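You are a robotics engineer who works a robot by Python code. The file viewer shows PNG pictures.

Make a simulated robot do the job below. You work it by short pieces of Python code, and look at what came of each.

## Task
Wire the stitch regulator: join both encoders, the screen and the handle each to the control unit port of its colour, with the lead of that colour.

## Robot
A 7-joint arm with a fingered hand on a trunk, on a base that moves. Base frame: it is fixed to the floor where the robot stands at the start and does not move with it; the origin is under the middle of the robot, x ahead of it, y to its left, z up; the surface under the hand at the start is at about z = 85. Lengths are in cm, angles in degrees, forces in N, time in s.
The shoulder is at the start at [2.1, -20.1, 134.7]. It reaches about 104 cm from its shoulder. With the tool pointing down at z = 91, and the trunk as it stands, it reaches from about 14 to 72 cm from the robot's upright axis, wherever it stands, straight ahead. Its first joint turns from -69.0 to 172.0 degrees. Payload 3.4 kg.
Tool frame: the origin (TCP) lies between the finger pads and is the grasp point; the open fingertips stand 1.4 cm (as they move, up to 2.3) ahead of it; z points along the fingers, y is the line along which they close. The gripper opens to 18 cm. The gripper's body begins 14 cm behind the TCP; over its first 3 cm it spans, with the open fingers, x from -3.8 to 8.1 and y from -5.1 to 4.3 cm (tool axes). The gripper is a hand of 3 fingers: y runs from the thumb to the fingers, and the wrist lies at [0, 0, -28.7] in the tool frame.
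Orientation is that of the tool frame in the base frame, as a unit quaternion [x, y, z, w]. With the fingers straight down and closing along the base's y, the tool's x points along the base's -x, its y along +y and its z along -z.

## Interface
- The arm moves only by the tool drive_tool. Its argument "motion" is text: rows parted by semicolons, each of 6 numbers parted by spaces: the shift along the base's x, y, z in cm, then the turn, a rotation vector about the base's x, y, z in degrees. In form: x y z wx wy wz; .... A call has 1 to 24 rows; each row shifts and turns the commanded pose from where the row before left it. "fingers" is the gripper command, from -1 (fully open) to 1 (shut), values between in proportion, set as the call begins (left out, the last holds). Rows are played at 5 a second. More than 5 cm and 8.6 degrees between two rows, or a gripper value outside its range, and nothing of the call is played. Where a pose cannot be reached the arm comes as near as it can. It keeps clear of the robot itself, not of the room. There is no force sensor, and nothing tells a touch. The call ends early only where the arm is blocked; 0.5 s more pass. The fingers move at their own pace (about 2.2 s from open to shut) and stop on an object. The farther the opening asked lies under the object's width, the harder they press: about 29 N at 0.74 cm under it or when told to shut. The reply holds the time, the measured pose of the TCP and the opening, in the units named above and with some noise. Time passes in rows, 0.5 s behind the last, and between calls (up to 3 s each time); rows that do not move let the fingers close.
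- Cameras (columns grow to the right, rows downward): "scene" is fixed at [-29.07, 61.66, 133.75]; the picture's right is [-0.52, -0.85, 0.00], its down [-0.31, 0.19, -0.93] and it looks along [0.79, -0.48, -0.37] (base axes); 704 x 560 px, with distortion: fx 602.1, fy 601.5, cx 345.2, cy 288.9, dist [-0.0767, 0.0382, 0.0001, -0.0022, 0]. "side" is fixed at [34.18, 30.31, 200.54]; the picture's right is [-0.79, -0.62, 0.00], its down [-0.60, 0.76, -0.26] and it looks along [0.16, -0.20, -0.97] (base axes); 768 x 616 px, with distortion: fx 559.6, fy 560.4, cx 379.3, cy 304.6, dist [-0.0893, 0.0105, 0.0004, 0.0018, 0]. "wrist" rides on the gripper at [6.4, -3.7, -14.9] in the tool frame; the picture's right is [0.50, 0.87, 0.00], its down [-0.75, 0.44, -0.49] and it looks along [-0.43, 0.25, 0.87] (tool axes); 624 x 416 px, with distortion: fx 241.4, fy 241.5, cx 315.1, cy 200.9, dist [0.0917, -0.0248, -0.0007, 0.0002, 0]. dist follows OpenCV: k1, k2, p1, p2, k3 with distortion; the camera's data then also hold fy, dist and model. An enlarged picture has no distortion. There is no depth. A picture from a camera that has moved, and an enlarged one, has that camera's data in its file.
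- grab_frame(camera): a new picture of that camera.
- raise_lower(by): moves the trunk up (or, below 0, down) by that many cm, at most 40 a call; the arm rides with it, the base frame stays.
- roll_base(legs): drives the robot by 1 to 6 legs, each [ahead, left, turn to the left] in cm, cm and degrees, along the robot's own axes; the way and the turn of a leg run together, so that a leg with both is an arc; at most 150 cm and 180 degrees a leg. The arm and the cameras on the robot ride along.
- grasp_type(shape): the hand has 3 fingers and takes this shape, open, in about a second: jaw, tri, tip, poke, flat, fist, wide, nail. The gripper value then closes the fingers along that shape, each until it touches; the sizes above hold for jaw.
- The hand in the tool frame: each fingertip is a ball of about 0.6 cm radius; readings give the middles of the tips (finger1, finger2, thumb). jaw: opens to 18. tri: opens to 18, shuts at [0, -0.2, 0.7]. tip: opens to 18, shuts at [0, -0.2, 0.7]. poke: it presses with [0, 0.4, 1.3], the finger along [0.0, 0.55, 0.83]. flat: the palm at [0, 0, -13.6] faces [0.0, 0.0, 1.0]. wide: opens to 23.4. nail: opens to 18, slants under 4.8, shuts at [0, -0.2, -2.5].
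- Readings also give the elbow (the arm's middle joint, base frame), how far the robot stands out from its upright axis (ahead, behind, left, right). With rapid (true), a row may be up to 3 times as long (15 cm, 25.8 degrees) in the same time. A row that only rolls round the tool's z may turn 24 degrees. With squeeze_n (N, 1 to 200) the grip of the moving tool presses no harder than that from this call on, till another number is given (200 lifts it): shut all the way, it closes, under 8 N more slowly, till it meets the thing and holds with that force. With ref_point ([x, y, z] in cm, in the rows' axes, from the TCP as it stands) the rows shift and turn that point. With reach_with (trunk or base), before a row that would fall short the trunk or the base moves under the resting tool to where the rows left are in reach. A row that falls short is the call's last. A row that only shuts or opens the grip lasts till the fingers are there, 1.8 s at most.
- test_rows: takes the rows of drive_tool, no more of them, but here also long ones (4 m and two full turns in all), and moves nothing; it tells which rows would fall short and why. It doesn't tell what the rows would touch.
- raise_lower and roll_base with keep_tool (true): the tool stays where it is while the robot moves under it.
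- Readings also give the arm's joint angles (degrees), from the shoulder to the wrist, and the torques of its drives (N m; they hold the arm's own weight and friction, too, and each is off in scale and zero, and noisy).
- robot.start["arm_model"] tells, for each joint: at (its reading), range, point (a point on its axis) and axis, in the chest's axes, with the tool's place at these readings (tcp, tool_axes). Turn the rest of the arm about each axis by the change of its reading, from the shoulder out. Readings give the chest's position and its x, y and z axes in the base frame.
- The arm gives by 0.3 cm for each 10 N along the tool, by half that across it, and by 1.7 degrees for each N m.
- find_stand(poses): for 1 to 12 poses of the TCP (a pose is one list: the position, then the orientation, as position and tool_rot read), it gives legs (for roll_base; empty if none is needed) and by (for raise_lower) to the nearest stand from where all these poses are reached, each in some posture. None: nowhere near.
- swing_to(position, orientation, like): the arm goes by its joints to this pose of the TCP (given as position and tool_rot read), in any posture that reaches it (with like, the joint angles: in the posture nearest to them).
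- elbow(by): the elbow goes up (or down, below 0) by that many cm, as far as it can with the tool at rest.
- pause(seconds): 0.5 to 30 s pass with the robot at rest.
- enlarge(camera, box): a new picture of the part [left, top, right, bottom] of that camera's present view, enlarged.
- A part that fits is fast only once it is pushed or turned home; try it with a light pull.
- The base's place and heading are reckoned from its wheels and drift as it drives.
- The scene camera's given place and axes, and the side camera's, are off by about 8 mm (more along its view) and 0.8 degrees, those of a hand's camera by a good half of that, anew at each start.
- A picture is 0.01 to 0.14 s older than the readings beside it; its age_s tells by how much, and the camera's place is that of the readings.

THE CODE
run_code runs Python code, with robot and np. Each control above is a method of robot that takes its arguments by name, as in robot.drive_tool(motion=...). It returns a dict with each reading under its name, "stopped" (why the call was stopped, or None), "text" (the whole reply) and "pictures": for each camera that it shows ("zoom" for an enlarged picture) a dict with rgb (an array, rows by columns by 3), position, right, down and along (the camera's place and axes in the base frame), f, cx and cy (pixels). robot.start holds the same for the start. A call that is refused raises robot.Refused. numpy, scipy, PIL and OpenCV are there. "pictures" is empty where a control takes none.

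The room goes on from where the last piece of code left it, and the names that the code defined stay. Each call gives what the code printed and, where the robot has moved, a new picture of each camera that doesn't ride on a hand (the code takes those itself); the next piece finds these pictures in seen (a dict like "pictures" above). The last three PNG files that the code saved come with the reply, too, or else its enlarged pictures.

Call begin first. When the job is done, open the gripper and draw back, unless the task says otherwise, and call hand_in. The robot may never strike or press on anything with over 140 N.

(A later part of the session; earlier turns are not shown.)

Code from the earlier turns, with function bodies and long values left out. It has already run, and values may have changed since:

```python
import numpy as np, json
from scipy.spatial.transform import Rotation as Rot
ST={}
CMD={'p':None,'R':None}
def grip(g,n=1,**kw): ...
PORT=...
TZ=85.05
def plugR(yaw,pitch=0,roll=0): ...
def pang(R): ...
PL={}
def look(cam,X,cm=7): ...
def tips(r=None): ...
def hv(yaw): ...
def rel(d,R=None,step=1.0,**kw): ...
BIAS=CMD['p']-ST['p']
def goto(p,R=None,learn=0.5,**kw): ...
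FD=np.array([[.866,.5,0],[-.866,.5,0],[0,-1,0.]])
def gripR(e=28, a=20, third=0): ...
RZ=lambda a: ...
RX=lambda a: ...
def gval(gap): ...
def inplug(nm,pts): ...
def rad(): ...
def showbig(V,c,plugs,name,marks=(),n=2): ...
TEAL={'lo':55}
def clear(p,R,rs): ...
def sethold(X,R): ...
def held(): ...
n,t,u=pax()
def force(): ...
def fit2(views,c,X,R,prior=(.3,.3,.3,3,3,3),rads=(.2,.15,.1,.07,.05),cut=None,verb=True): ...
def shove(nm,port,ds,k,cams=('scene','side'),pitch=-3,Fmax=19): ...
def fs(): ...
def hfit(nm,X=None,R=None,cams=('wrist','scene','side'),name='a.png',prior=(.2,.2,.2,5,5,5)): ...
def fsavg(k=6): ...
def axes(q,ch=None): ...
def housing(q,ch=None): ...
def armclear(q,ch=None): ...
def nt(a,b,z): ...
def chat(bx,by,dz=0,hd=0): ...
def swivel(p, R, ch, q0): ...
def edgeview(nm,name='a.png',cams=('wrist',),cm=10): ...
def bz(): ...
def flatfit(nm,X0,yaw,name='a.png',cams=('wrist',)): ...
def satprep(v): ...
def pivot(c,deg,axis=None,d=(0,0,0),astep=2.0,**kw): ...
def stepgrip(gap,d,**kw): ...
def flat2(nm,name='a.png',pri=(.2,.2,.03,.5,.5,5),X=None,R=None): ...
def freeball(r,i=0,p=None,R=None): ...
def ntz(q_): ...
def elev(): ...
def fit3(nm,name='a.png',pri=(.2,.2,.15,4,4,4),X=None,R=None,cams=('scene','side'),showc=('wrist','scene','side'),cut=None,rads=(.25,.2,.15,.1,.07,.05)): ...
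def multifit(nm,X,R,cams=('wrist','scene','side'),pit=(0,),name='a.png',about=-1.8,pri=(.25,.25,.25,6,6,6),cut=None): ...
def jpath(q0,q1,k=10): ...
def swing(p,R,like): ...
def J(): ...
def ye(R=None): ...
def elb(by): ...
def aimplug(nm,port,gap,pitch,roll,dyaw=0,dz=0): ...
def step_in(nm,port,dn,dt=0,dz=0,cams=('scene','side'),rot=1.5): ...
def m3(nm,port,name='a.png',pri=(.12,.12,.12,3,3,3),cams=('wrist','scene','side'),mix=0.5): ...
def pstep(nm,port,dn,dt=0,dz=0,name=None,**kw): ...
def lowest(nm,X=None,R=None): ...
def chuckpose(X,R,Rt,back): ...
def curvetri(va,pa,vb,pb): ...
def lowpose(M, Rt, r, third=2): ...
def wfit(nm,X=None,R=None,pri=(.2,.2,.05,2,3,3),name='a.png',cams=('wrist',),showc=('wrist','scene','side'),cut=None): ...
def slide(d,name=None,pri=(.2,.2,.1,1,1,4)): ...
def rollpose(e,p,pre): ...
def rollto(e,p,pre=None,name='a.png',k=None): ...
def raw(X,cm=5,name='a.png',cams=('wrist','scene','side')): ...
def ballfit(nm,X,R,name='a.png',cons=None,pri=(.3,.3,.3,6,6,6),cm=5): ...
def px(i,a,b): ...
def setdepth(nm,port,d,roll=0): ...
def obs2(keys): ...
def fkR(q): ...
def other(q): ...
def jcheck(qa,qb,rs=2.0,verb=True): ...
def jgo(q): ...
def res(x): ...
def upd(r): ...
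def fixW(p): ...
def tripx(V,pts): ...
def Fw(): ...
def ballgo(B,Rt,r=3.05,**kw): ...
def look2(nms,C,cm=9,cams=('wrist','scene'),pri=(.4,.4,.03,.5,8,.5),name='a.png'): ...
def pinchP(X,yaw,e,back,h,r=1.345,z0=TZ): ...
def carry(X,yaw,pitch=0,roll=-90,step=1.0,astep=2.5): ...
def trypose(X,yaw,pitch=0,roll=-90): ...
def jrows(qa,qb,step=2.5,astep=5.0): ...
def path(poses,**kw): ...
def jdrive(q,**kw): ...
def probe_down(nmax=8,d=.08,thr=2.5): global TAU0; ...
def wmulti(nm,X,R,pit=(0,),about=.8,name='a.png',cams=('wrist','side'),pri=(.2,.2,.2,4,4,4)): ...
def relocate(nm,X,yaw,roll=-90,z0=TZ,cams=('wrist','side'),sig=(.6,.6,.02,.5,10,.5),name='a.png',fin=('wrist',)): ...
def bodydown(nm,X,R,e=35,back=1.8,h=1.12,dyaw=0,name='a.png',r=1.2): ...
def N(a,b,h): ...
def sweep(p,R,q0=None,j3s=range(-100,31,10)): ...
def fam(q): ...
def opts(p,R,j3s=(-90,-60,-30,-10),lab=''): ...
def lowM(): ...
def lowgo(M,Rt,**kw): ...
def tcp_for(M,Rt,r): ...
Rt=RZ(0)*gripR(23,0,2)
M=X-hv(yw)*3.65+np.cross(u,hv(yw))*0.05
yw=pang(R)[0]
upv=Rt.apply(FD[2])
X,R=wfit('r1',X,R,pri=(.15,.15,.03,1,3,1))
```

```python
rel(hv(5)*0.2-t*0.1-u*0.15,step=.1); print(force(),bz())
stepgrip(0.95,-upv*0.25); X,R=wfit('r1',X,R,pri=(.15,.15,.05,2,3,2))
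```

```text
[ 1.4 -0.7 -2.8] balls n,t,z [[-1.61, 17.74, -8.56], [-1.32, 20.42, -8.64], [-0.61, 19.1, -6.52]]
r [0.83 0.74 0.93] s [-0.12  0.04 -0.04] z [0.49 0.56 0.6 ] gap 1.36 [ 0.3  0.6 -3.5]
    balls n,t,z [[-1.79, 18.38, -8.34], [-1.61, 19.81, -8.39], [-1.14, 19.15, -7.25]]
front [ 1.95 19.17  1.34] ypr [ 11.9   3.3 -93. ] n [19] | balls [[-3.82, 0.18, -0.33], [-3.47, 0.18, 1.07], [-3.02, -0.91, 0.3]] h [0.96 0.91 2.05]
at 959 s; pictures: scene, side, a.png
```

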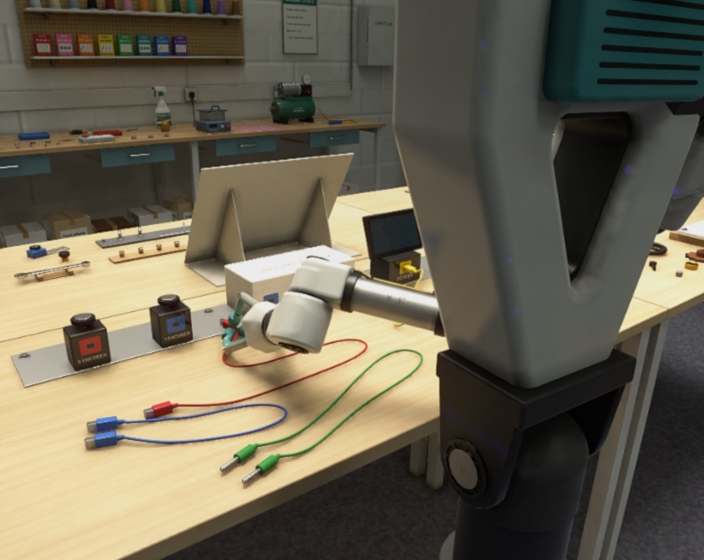

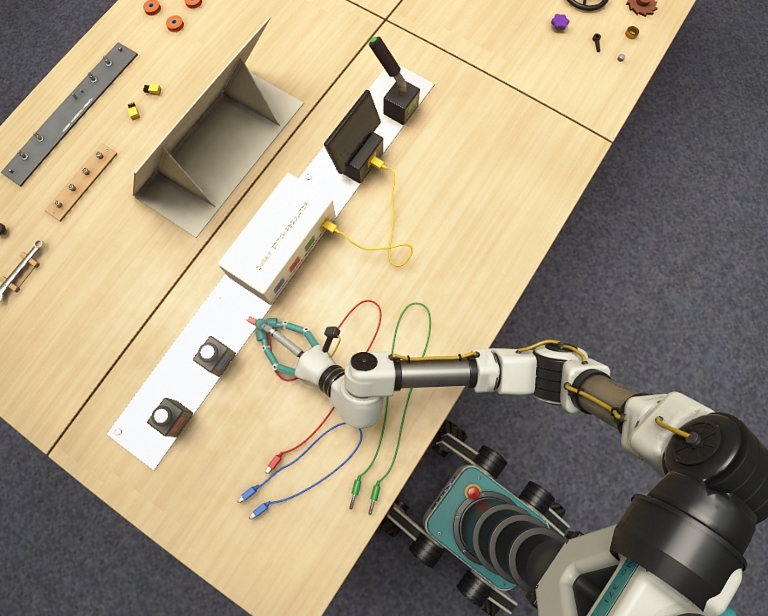

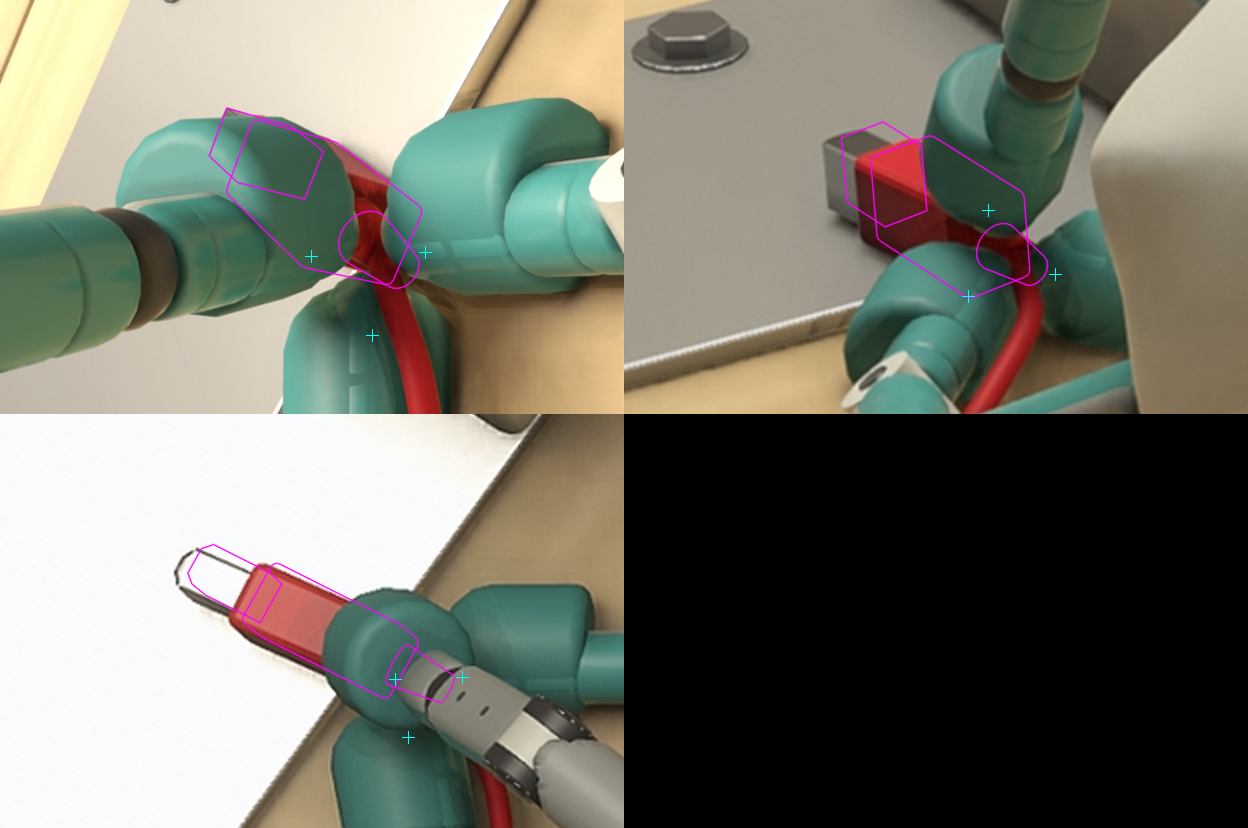

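```python
rel(hv(8)*0.1-u*0.08,step=.1); print(force(),bz())
grip(1.0,6,squeeze_n=4); print(fs(),force())
X=X+hv(12)*0.3
X,R=wfit('r1',X,R,pri=(.2,.2,.1,2,3,3),name='b.png',cams=('scene','side'))
sethold(X,R); rel(u*0.6,step=.15); print(fs())
X,R=held(); X,R=wmulti('r1',X-u*.3,R,pit=(0,-5,-10),about=-3.5,cams=('scene','side'))
```

```text
[ 5.4  1.9 -6.4] balls n,t,z [[-1.76, 18.39, -8.35], [-1.58, 19.81, -8.4], [-1.11, 19.16, -7.26]]
gap 1.18 tips [[0.81, 0.28, 0.61], [-0.66, 0.33, 0.56], [-0.04, -0.93, 0.6]] pos [np.float64(68.56730188292566), np.float64(25.264973731497914), np.float64(86.46218419034484)]
r [0.84 0.74 0.93] s [-0.16  0.04 -0.04] z [0.61 0.56 0.6 ] gap 1.18 [ 0.9 -0.3 -4.5]
front [ 2.27 19.39  1.26] ypr [ 14.5   0.8 -89.8] n [67, 78] | balls [[-4.02, 0.27, -0.39], [-3.71, 0.32, 1.05], [-3.34, -0.83, 0.33]] h [0.92 0.89 2.04]
r [0.78 0.74 0.78] s [0.05 0.04 0.  ] z [0.61 0.56 0.61] gap 0.97
   0 [ 13.2   0.8 -88.2] 24
   -5 [ 12.8 -15.7 -70.7] 45
   -10 [ 11.9 -10.6 -90.6] 54
front [ 2.22 19.86  0.98] ypr [ 11.9 -10.6 -90.6] low 0.18 balls [[-3.92, 0.41, -0.75], [-3.67, 0.24, 0.53], [-3.53, -0.79, -0.22]] toolz [ 0.96  0.22 -0.19]
at 963 s; pictures: scene, side, b.png, a.png
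```

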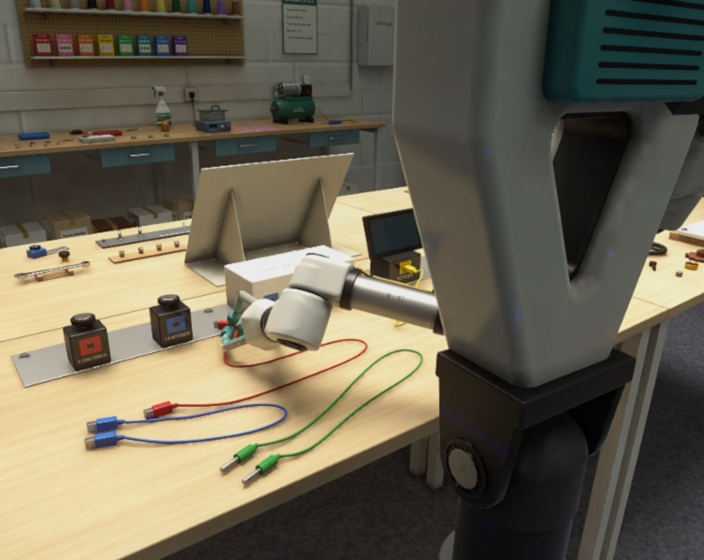

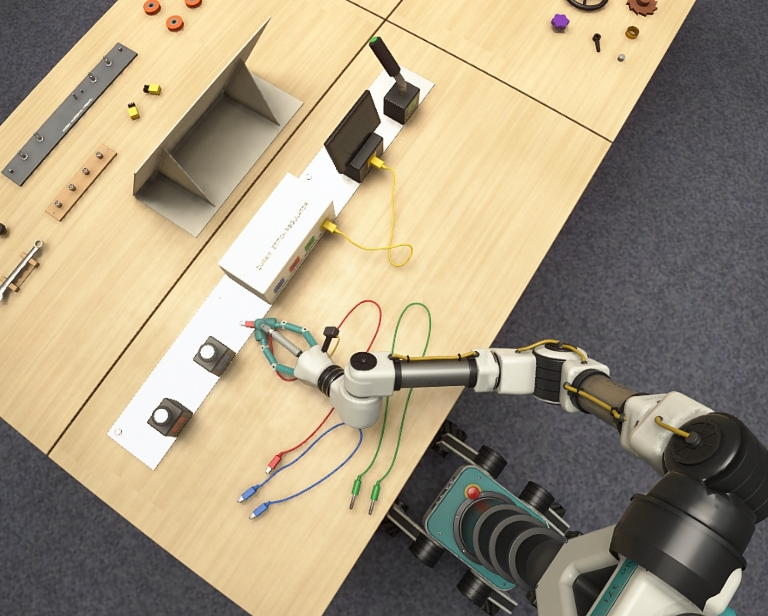

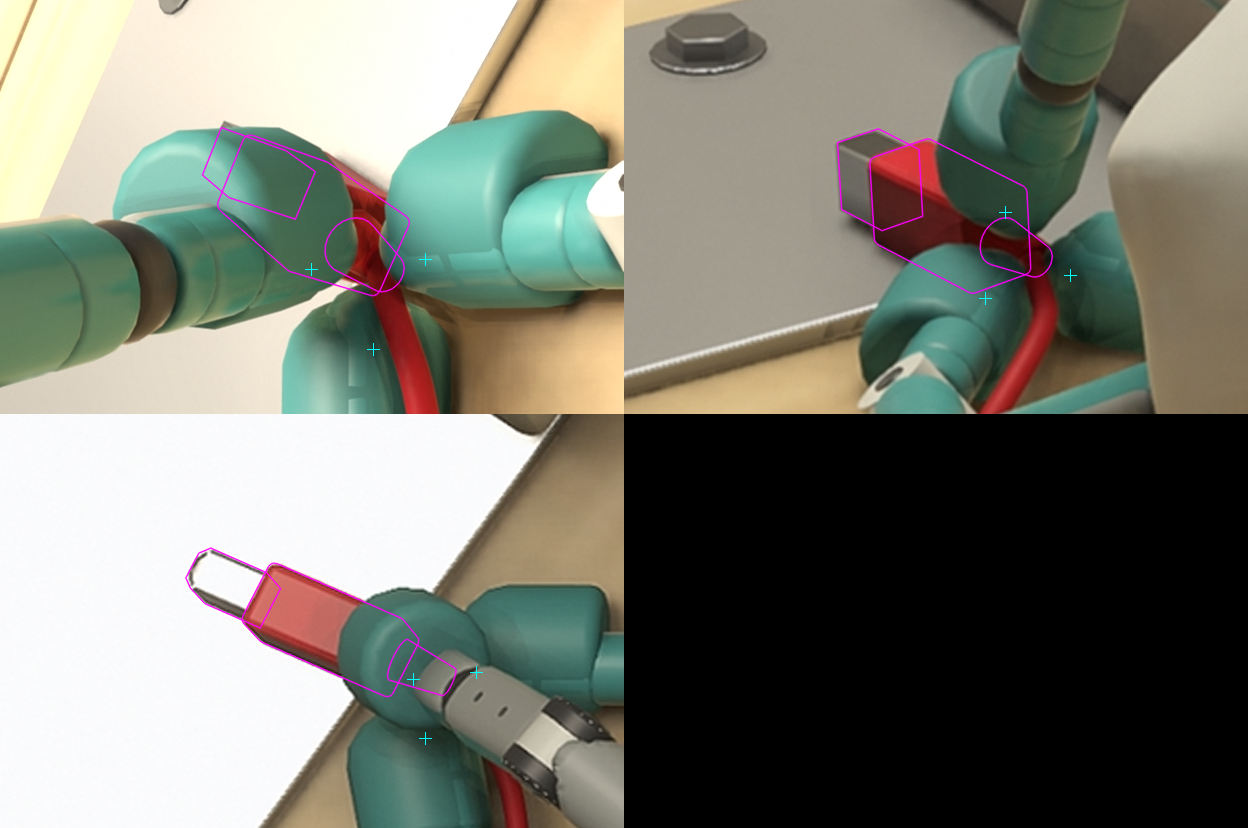

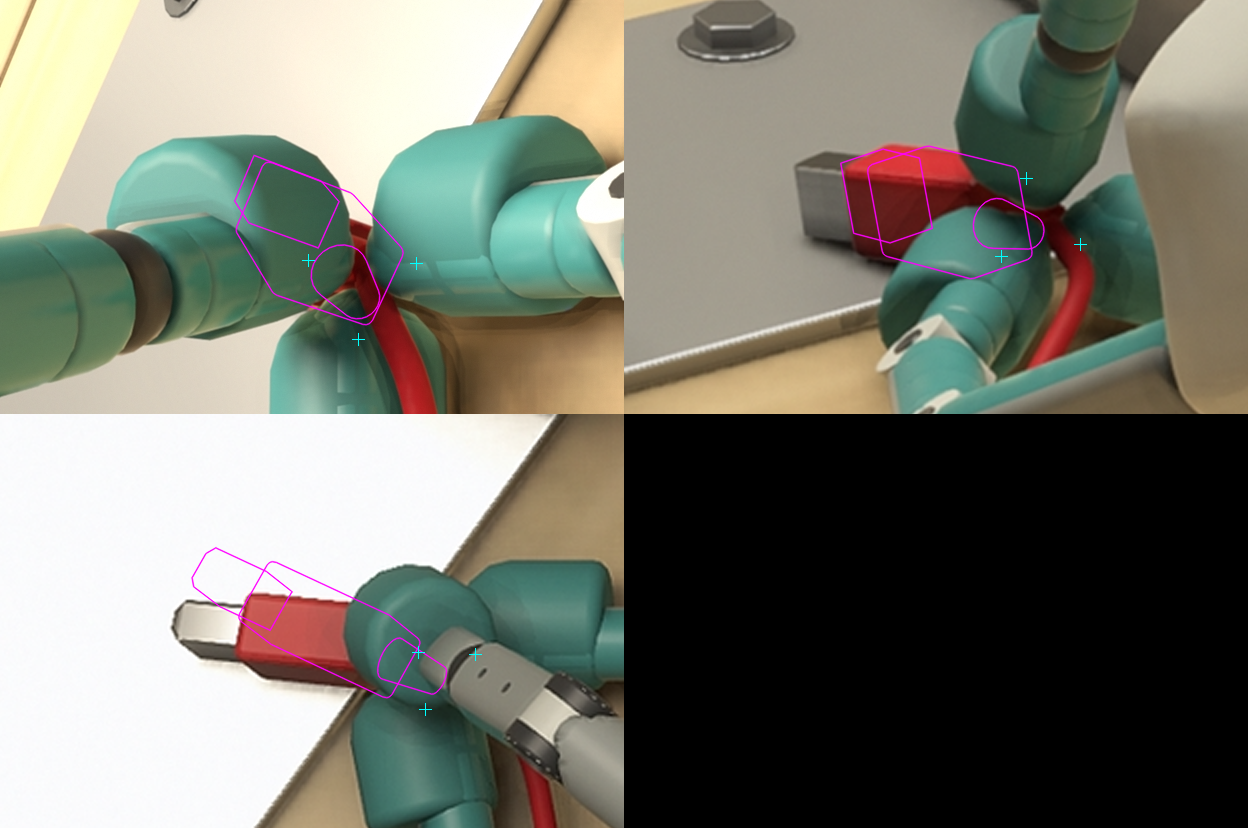

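```python
def chuckfit(nm,yaws,pits,roll=-90,back=3.8,cams=('scene','side'),name='a.png',iters=14):
    c=nm[0]; TEAL['lo']=74 if c=='g' else 55; C=tips().mean(0)
    R=plugR(np.mean(yaws),np.mean(pits),roll); X=C+R.apply([back,0,0])
    V={k_:satprep(look(k_,C+R.apply([2,0,0]),7)) for k_ in ('wrist','scene','side')}; VV=[V[k_] for k_ in cams]; best=None
    for y_ in yaws:
        for p_ in pits:
            R1=plugR(y_,p_,roll); X1=C+R1.apply([back,0,0])
            X1,R1=fit2(VV,c,X1,R1,prior=(.3,.3,.3,6,6,6),rads=(.35,.25,.2,.15,.1,.07,.05),verb=False); sc=sum(v['_E'][:,8].sum() for v in VV if len(v['_E']))
            if best is None or sc>best[0]: best=(sc,X1,R1)
    X,R=best[1:]; PL[nm]=(X,R); ST['V']=VV
    print('sc %.0f front'%best[0],ntz(X)+[0,0,9.3],'ypr',pang(R).round(1),'low %.2f'%lowest(nm),'balls',inplug(nm,tips()).round(2).tolist(),'toolz',R.inv().apply(ST['R'].apply([0,0,1])).round(2))
    if name: showbig([V[k_] for k_ in ('wrist','scene','side')],c,[(X,R)],name,marks=tips())
    return X,R
X,R=chuckfit('r1',(28,38),(-5,-12),name=None)
rel(u*1.2,step=.2); print(fs())
X,R=chuckfit('r1',(25,35,45),(-10,-20,-30))
```

```text
sc 151 front [ 1.99 20.54  1.27] ypr [ 30.4  -6.5 -88.7] low 0.49 balls [[-4.02, 0.42, -0.19], [-3.38, 0.26, 0.94], [-3.41, -0.76, 0.16]] toolz [ 0.83  0.29 -0.48]
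r [0.78 0.74 0.78] s [0.05 0.04 0.  ] z [0.61 0.56 0.61] gap 0.87
sc 148 front [ 1.96 20.45  2.05] ypr [ 32.5 -13.1 -87.7] low 1.20 balls [[-3.94, 0.54, -0.2], [-3.28, 0.32, 0.92], [-3.46, -0.7, 0.15]] toolz [ 0.84  0.18 -0.51]
at 964 s; pictures: scene, side, a.png
```

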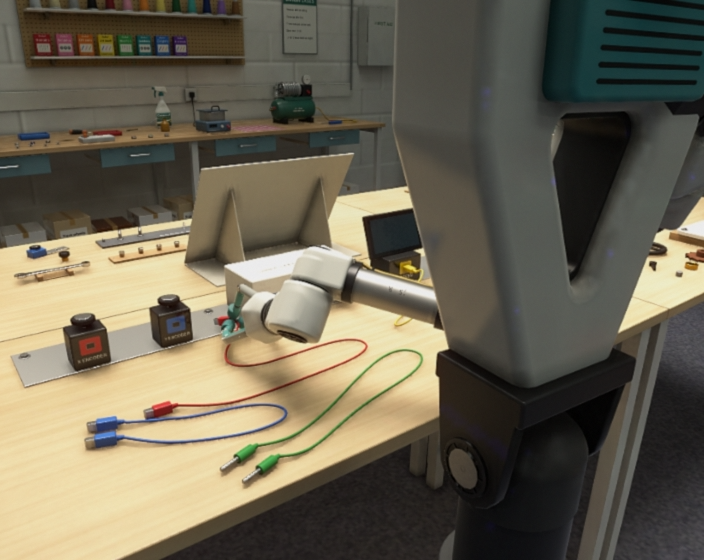

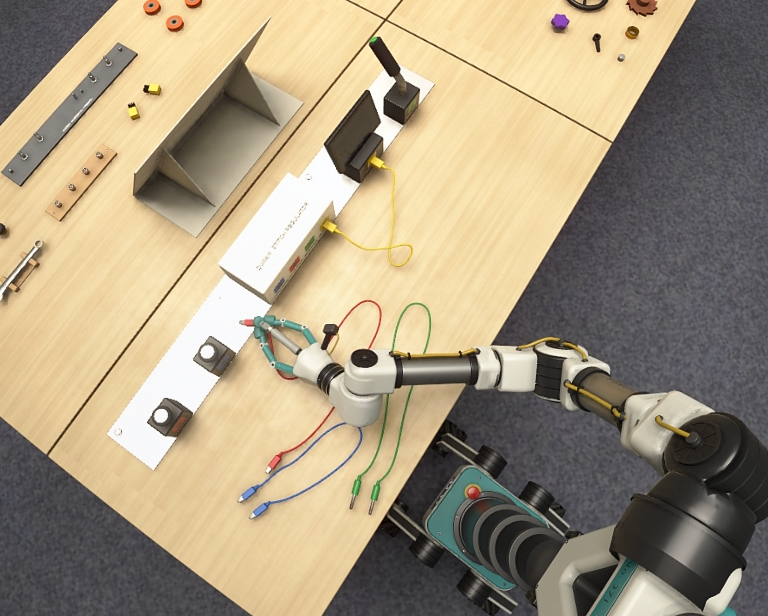

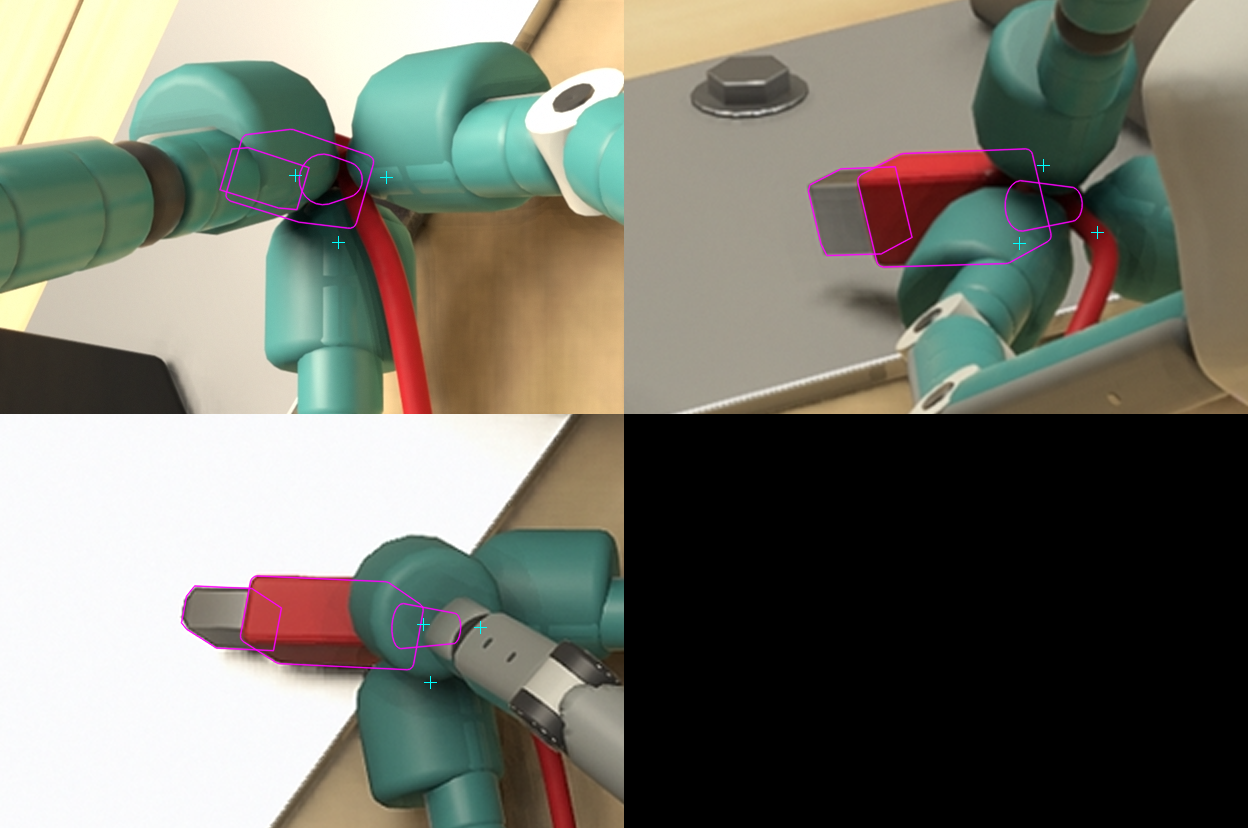

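```python
sethold(X,R); yw,pt,rl=pang(R)
carry(X+u*2-n*3,yw,pt,rl); 
trypose(N(-3,17,11.5),15,-6); carry(N(-3,17,11.5),15,-6,-90)
X,R=held(); X,R=wmulti('r1',X,R,cams=('scene','side'),name=None); sethold(X,R)
trypose(N(1.5,9,11.3),5,-2); carry(N(1.5,9,11.3),5,-2,-90)
X,R=held(); X,R=wmulti('r1',X,R,cams=('scene','side')); sethold(X,R); print(ye())
```

```text
[ 21.  18. -42. 101. 157.  57.  55.] r [0.78 0.74 0.78] s [0.05 0.04 0.  ] z [0.61 0.56 0.61] gap 0.86 c 10.6
every row is in reach
fingertips at the last pose, as now bent (base frame): [[63.8, 21.4, 96.3], [64.3, 22.7, 96.5], [64.3, 21.9, 97.5]]
[ 12.   5. -33. 108. 134.  66.  55.] err 0.00 marg 28 elbow [10.  7. 98.] wrist [ 37.  30. 105.] cam [ 49.   20.1 104.4]
[ 17.  10. -40. 107. 136.  73.  60.] r [0.78 0.74 0.78] s [0.05 0.04 0.  ] z [0.61 0.56 0.61] gap 0.86 c 14.3
front [-2.77 16.93 11.36] ypr [ 16.   -4.7 -88.4] low 10.57 balls [[-4.11, 0.38, -0.03], [-3.41, 0.21, 1.07], [-3.59, -0.84, 0.33]] toolz [ 0.82  0.19 -0.53]
every row is in reach
fingertips at the last pose, as now bent (base frame): [[68.6, 14.6, 96.1], [69.3, 15.8, 96.2], [69.2, 15.1, 97.3]]
[ 18.   3. -29.  97. 126.  68.  63.] err 0.00 marg 26 elbow [14.  8. 99.] wrist [ 44.  29. 103.] cam [ 53.5  16.6 103.4]
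[ 22.   7. -36.  96. 129.  74.  67.] r [0.78 0.74 0.78] s [0.05 0.04 0.  ] z [0.61 0.56 0.61] gap 0.86 c 12.6
front [ 1.48  9.01 11.23] ypr [  5.1  -8.5 -99.6] low 10.40 balls [[-3.97, 0.88, 0.27], [-3.29, 0.46, 1.32], [-3.58, -0.43, 0.42]] toolz [ 0.84  0.19 -0.52]
[-28.5  12.9]
at 970 s; pictures: scene, side, a.png
```

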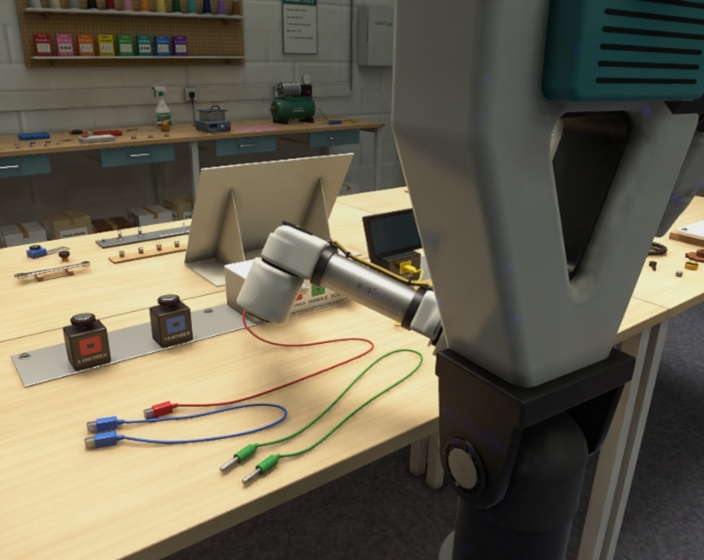

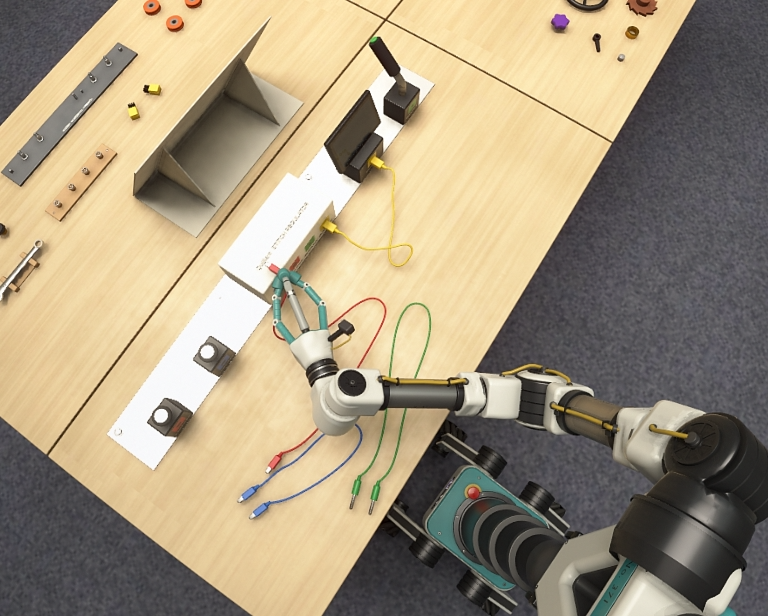

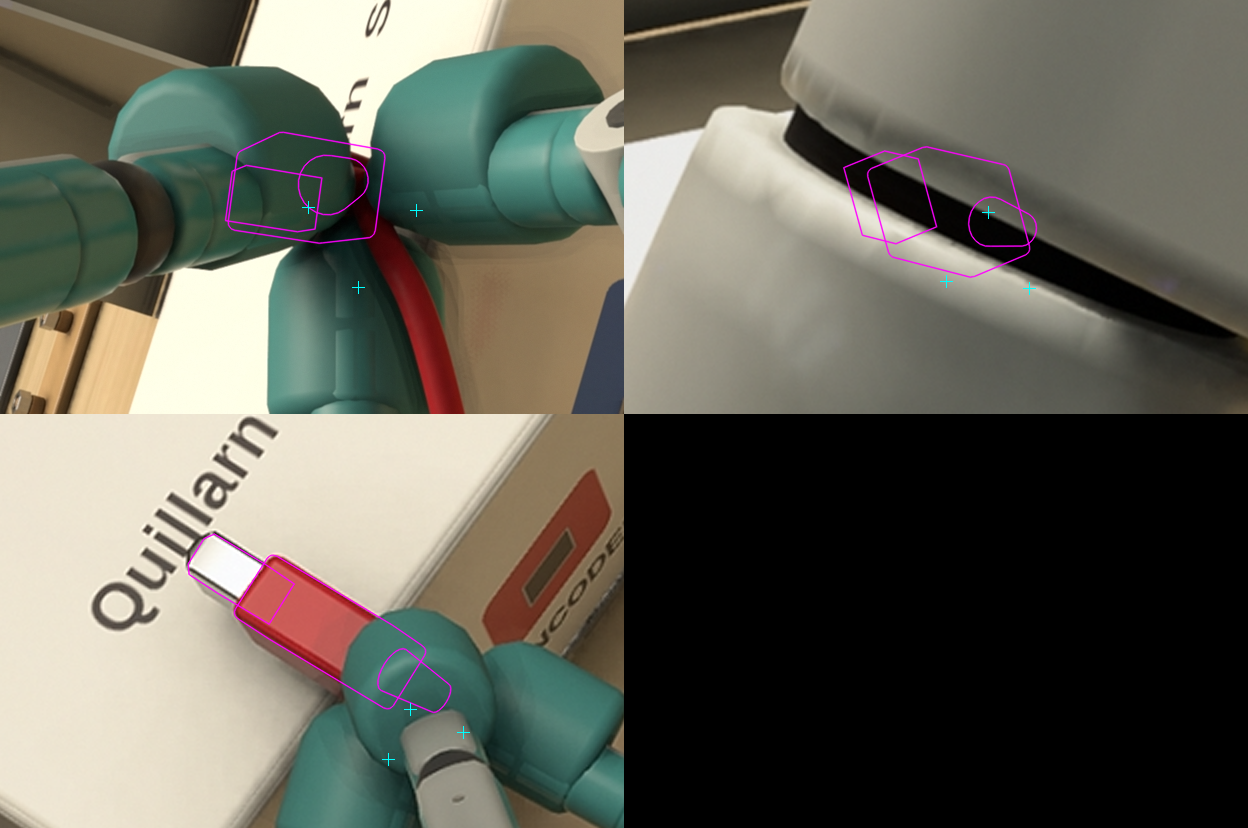

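```python
sethold(N(1.5,9,11.3),plugR(5,-2,-90))
carry(N(1.5,9,11.0),29,-1,-90,astep=2.5); print(ye())
X,R=held(); X,R=chuckfit('r1',(29,),(-1,-6),back=3.65); sethold(X,R); print(bz())
```

```text
[ 19.  27. -36. 106. 151.  51.  63.] r [0.78 0.74 0.78] s [0.05 0.04 0.  ] z [0.61 0.56 0.61] gap 0.84 c 12.0
[-4.6 12.1]
sc 145 front [ 1.28  9.05 10.92] ypr [ 27.3  -3.  -89. ] low 10.13 balls [[-4.0, 0.43, -0.22], [-3.34, 0.27, 0.9], [-3.52, -0.79, 0.18]] toolz [ 0.84  0.16 -0.52]
balls n,t,z [[-2.36, 7.32, 1.4], [-2.16, 8.61, 1.54], [-2.0, 7.89, 2.6]]
at 973 s; pictures: scene, side, a.png
```

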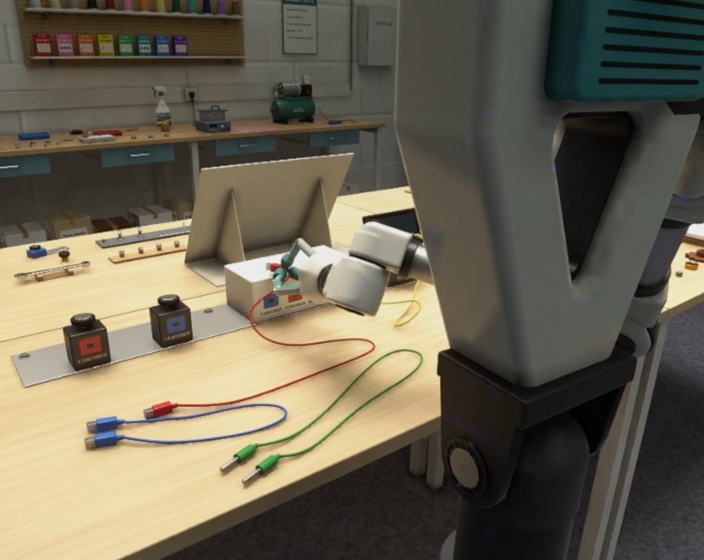

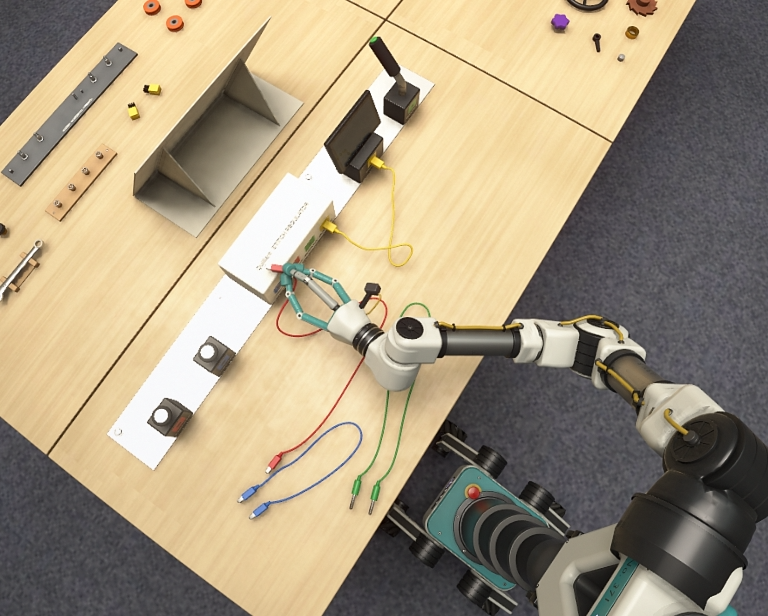

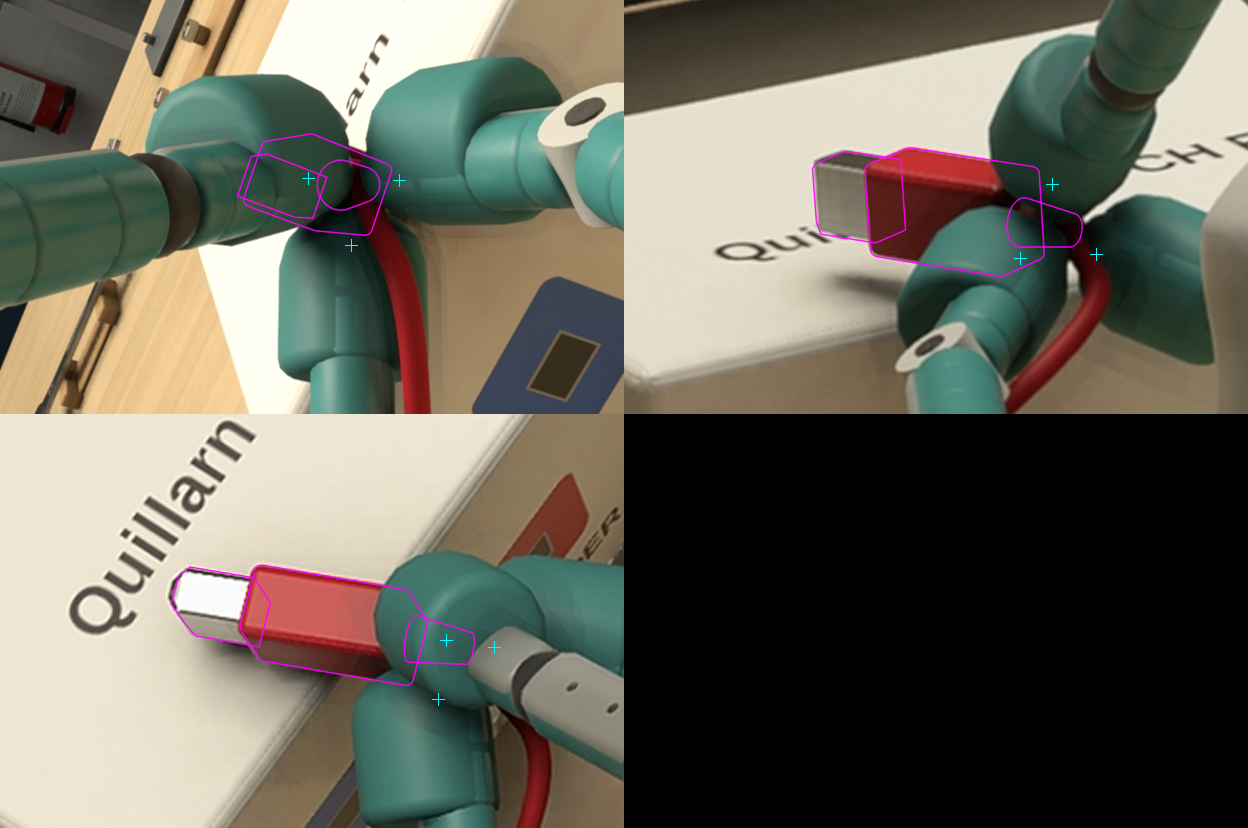

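```python
carry(N(2.0,9.2,10.5),27,0,-90,step=.25,astep=1)
X,R=held(); X,R=wmulti('r1',X,R,cams=('scene','side'),name=None,pri=(.15,.15,.15,2,2,2)); sethold(X,R)
TAU0=np.array(ST['r']['joint torques'])
rel(-u*(lowest('r1')-9.42)+n*(2.0-ntz(X)[0]),step=.1); print(force(),bz())
X,R=held(); X,R=wmulti('r1',X,R,cams=('scene','side'),name=None,pri=(.15,.15,.15,2,2,2))
grip(gval(0.75),4,squeeze_n=4); print(fs())
X,R=wmulti('r1',X,R,cams=('scene','side'),pit=(0,8),about=-2)
```

```text
[ 18.  25. -36. 103. 144.  48.  67.] r [0.78 0.74 0.78] s [0.05 0.04 0.  ] z [0.61 0.56 0.61] gap 0.84 c 10.1
front [ 2.02  9.12 10.47] ypr [ 27.5   0.2 -90.7] low 9.67 balls [[-3.96, 0.42, -0.06], [-3.28, 0.25, 1.05], [-3.47, -0.8, 0.33]] toolz [ 0.83  0.17 -0.53]
[ 0.6  0.1 -0.8] balls n,t,z [[-1.72, 7.46, 0.55], [-1.52, 8.75, 0.7], [-1.42, 8.03, 1.76]]
front [ 1.96  9.11 10.34] ypr [ 28.5   0.7 -90.8] low 9.51 balls [[-4.04, 0.44, -0.03], [-3.33, 0.28, 1.07], [-3.52, -0.77, 0.34]] toolz [ 0.82  0.18 -0.54]
gap 0.7 tips [[0.85, 0.56, 0.7], [-0.89, 0.54, 0.66], [-0.04, -1.01, 0.69]] pos [np.float64(69.39730188292566), np.float64(14.294973731497914), np.float64(95.44218419034485)]
r [1.02 1.04 1.01] s [ 0.06 -0.02 -0.04] z [0.7  0.66 0.69] gap 0.70
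   0 [ 35.7   4.9 -98.5] 77
   8 [ 25.3   6.7 -95.7] 97
front [ 2.14  8.69 10.51] ypr [ 25.3   6.7 -95.7] low 9.38 balls [[-4.16, 0.32, 0.03], [-3.29, 0.19, 1.54], [-3.34, -1.23, 0.47]] toolz [ 0.83  0.31 -0.47]
at 975 s; pictures: scene, side, a.png
```

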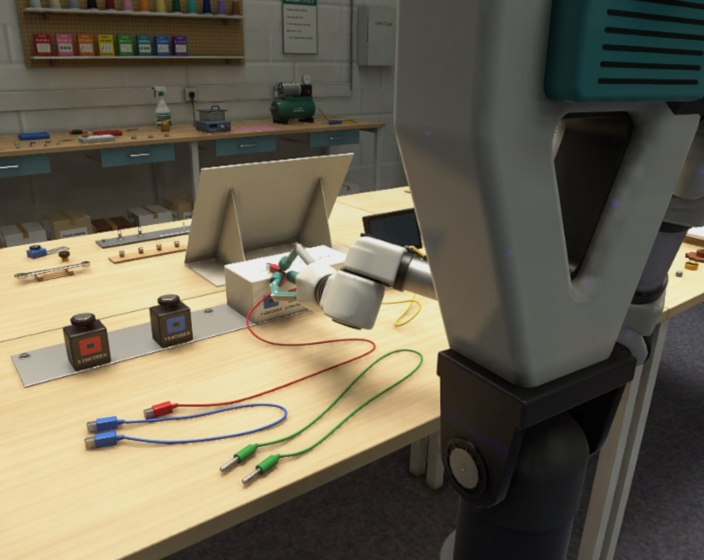

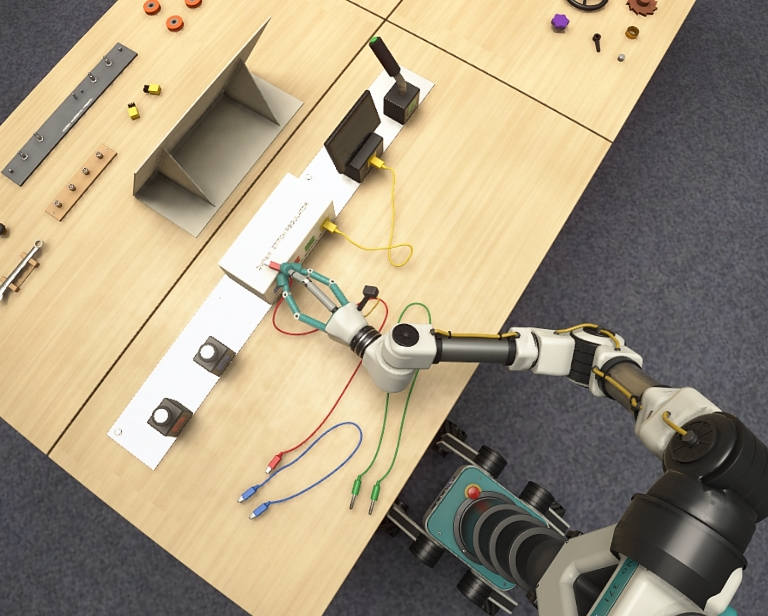

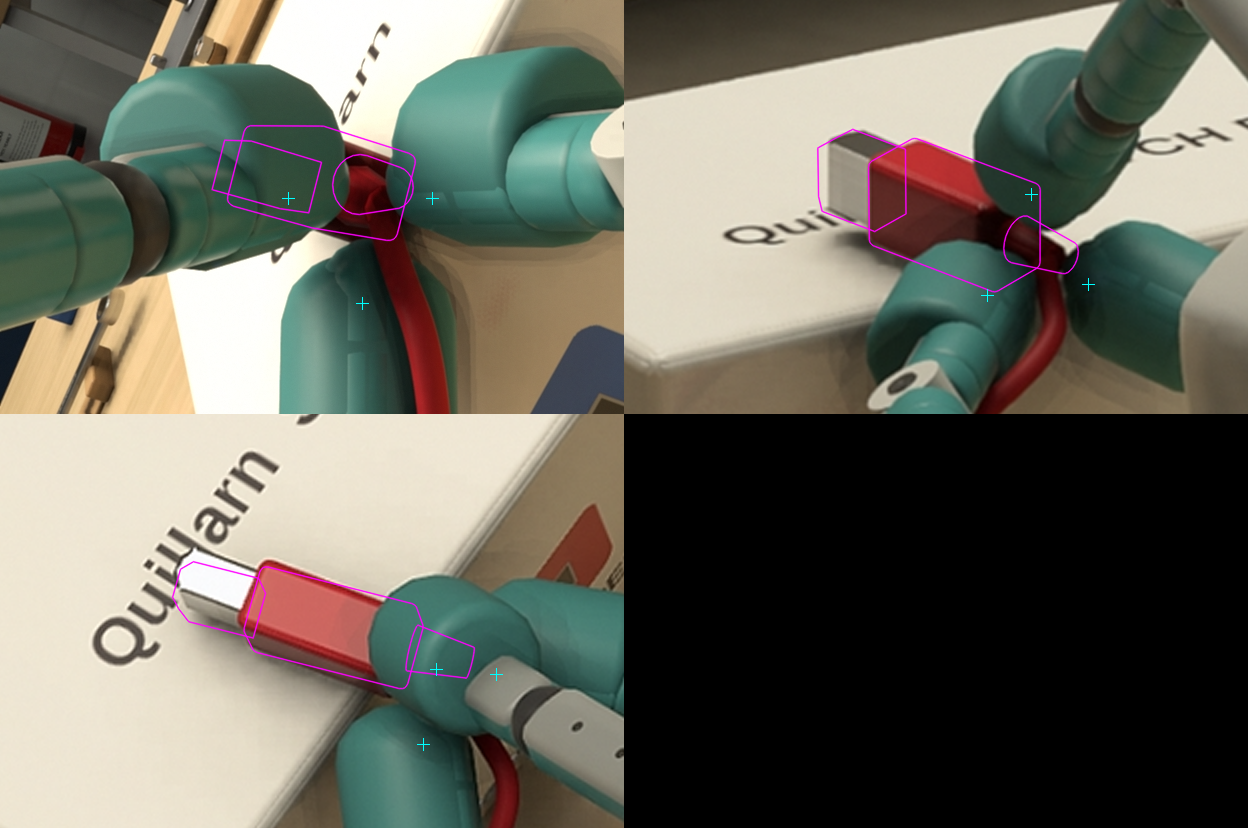

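```python
X,R=chuckfit('r1',(12,18,24),(4,10),back=3.65); print(bz())
C=tips().mean(0)
for yw in (5,15,25):
    opts(C,RZ(yw)*RX(-20)*gripR(1,0,2),j3s=(-60,-36,-20),lab='yaw %d'%yw)
opts(PORT['cu_red']-n*4.3,RZ(5)*Rot.from_euler('y',11,degrees=True)*RX(-110)*gripR(0,0,2),j3s=(-60,-36,-20),lab='insert')
print(clear(PORT['cu_red']-n*4.3,RZ(5)*Rot.from_euler('y',11,degrees=True)*RX(-110)*gripR(0,0,2),.8))
```

```text
sc 142 front [ 2.33  8.52 10.41] ypr [  20.8    7.5 -102.8] low 9.21 balls [[-4.27, 0.18, -0.07], [-3.53, -0.16, 1.47], [-3.49, -1.42, 0.23]] toolz [ 0.86  0.36 -0.36]
balls n,t,z [[-1.7, 7.27, 0.4], [-1.42, 8.99, 0.49], [-1.31, 8.05, 1.98]]
-- yaw 5
  F [ 30  38 -60  98 130  46  77] m34 c6.5 | N [ -50  -46 -103] m46 c13.3 [ 18. -13. 108.]
  F [ 16  29 -36  98 131  31  61] m33 c6.4 | N [ -49  -31 -119] m46 c13.2 [ 12.  -9. 103.]
  F [  9  19 -20  97 139  19  41] m25 c5.3 | N [ -41  -19 -139] m33 c11.7 [ 8. -3. 99.]
-- yaw 15
  F [ 31  42 -60  98 126  34  85] m38 c6.0 | N [-54 -34 -95] m46 c12.7 [ 17. -15. 110.]
  F [ 17  34 -36  97 132  19  65] m32 c6.6 | N [ -48  -19 -115] m47 c13.4 [ 12. -12. 104.]
  F [ 11  26 -20  92 162   6  26] m2 c4.9 | N [ -18   -6 -154] m18 c10.4 [  9.  -8. 101.]
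-- yaw 25
  F [ 31  45 -60  95 111  22 101] m49 c5.2 | N [-69 -22 -79] m49 c11.5 [ 16. -17. 111.]
  F [ 18  37 -36  94 124   6  77] m40 c6.5 | N [ -56   -6 -103] m50 c13.3 [ 12. -13. 106.]
  F [   8   20  -20   95 -122    7  -56] m42 c9.6 | N [ 58  -7 124] m43 c4.9 [  8.  -4. 100.]
-- insert
  F [ 29  43 -60  99 142  43 -17] m22 c5.5 | N [-38 -43 163] m9 c12.3 [ 16. -16. 110.]
  F [ 14  35 -36  98 147  31 -38] m17 c5.0 | N [-33 -31 142] m30 c11.6 [ 10. -12. 104.]
  F [  4  16 -20  81 109  12 -20] m39 c-7.5 | N [-71 -12 160] m12 c-0.7 [ 5. -1. 98.]
balls [4.57 3.29 3.53] knuckles [10.77  1.36  3.1 ] cam 9.6 wrist 2.0
at 975 s; pictures: a.png
```

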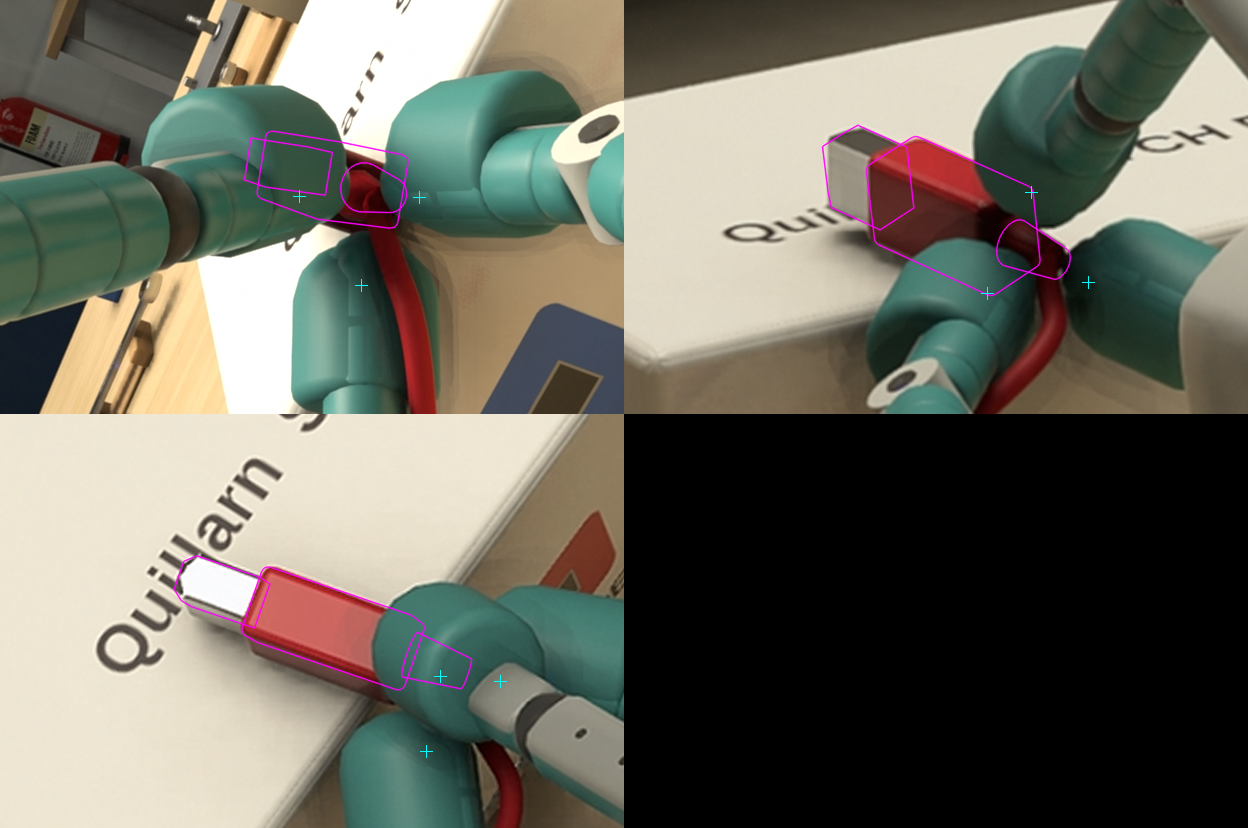

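```python
def cageC(): return ST['p']+ST['R'].apply([0,0,.66])
def cagego(C,Rt,astep=2.0,step=.15):
    Cc=CMD['p']-BIAS+CMD['R'].apply([0,0,.66]); w=(Rt*CMD['R'].inv()).as_rotvec(degrees=True); C=np.array(C,float)
    kk=int(max(1,np.ceil(np.linalg.norm(w)/astep),np.ceil(np.linalg.norm(C-Cc)/step))); R0=CMD['R']; poses=[]
    for i in range(1,kk+1):
        Ri=Rot.from_rotvec(w*i/kk,degrees=True)*R0; poses.append((Cc+(C-Cc)*i/kk-Ri.apply([0,0,.66]),Ri))
    path(poses); print('   cage',ntz(cageC()),fs())
BIAS[:]=CMD['p']-ST['p']; C=cageC(); print(ntz(C),BIAS)
cagego(C+t*.4+u*.05,RZ(4)*RX(-8)*gripR(6,0,2))
X,R=chuckfit('r1',(6,12,18),(2,8),back=3.65)
```

```text
[-1.5   8.08  0.99] [0.019 0.156 0.21 ]
[ 19.  31. -40. 102. 142.  39.  65.] [69.3 14.5 95.5] [2.8 5.8] err [-0.03 -0.11  0.04] c 8.7
   cage [-1.54  8.36  1.08] r [1.07 1.1  1.01] s [ 0.03 -0.   -0.04] z [0.79 0.81 0.69] gap 0.69
sc 149 front [ 2.11  9.4  10.58] ypr [  24.     4.5 -103.4] low 9.50 balls [[-4.1, 0.48, -0.64], [-3.46, 0.37, 1.11], [-3.53, -1.11, 0.07]] toolz [ 0.92  0.25 -0.31]
at 977 s; pictures: scene, side, a.png
```

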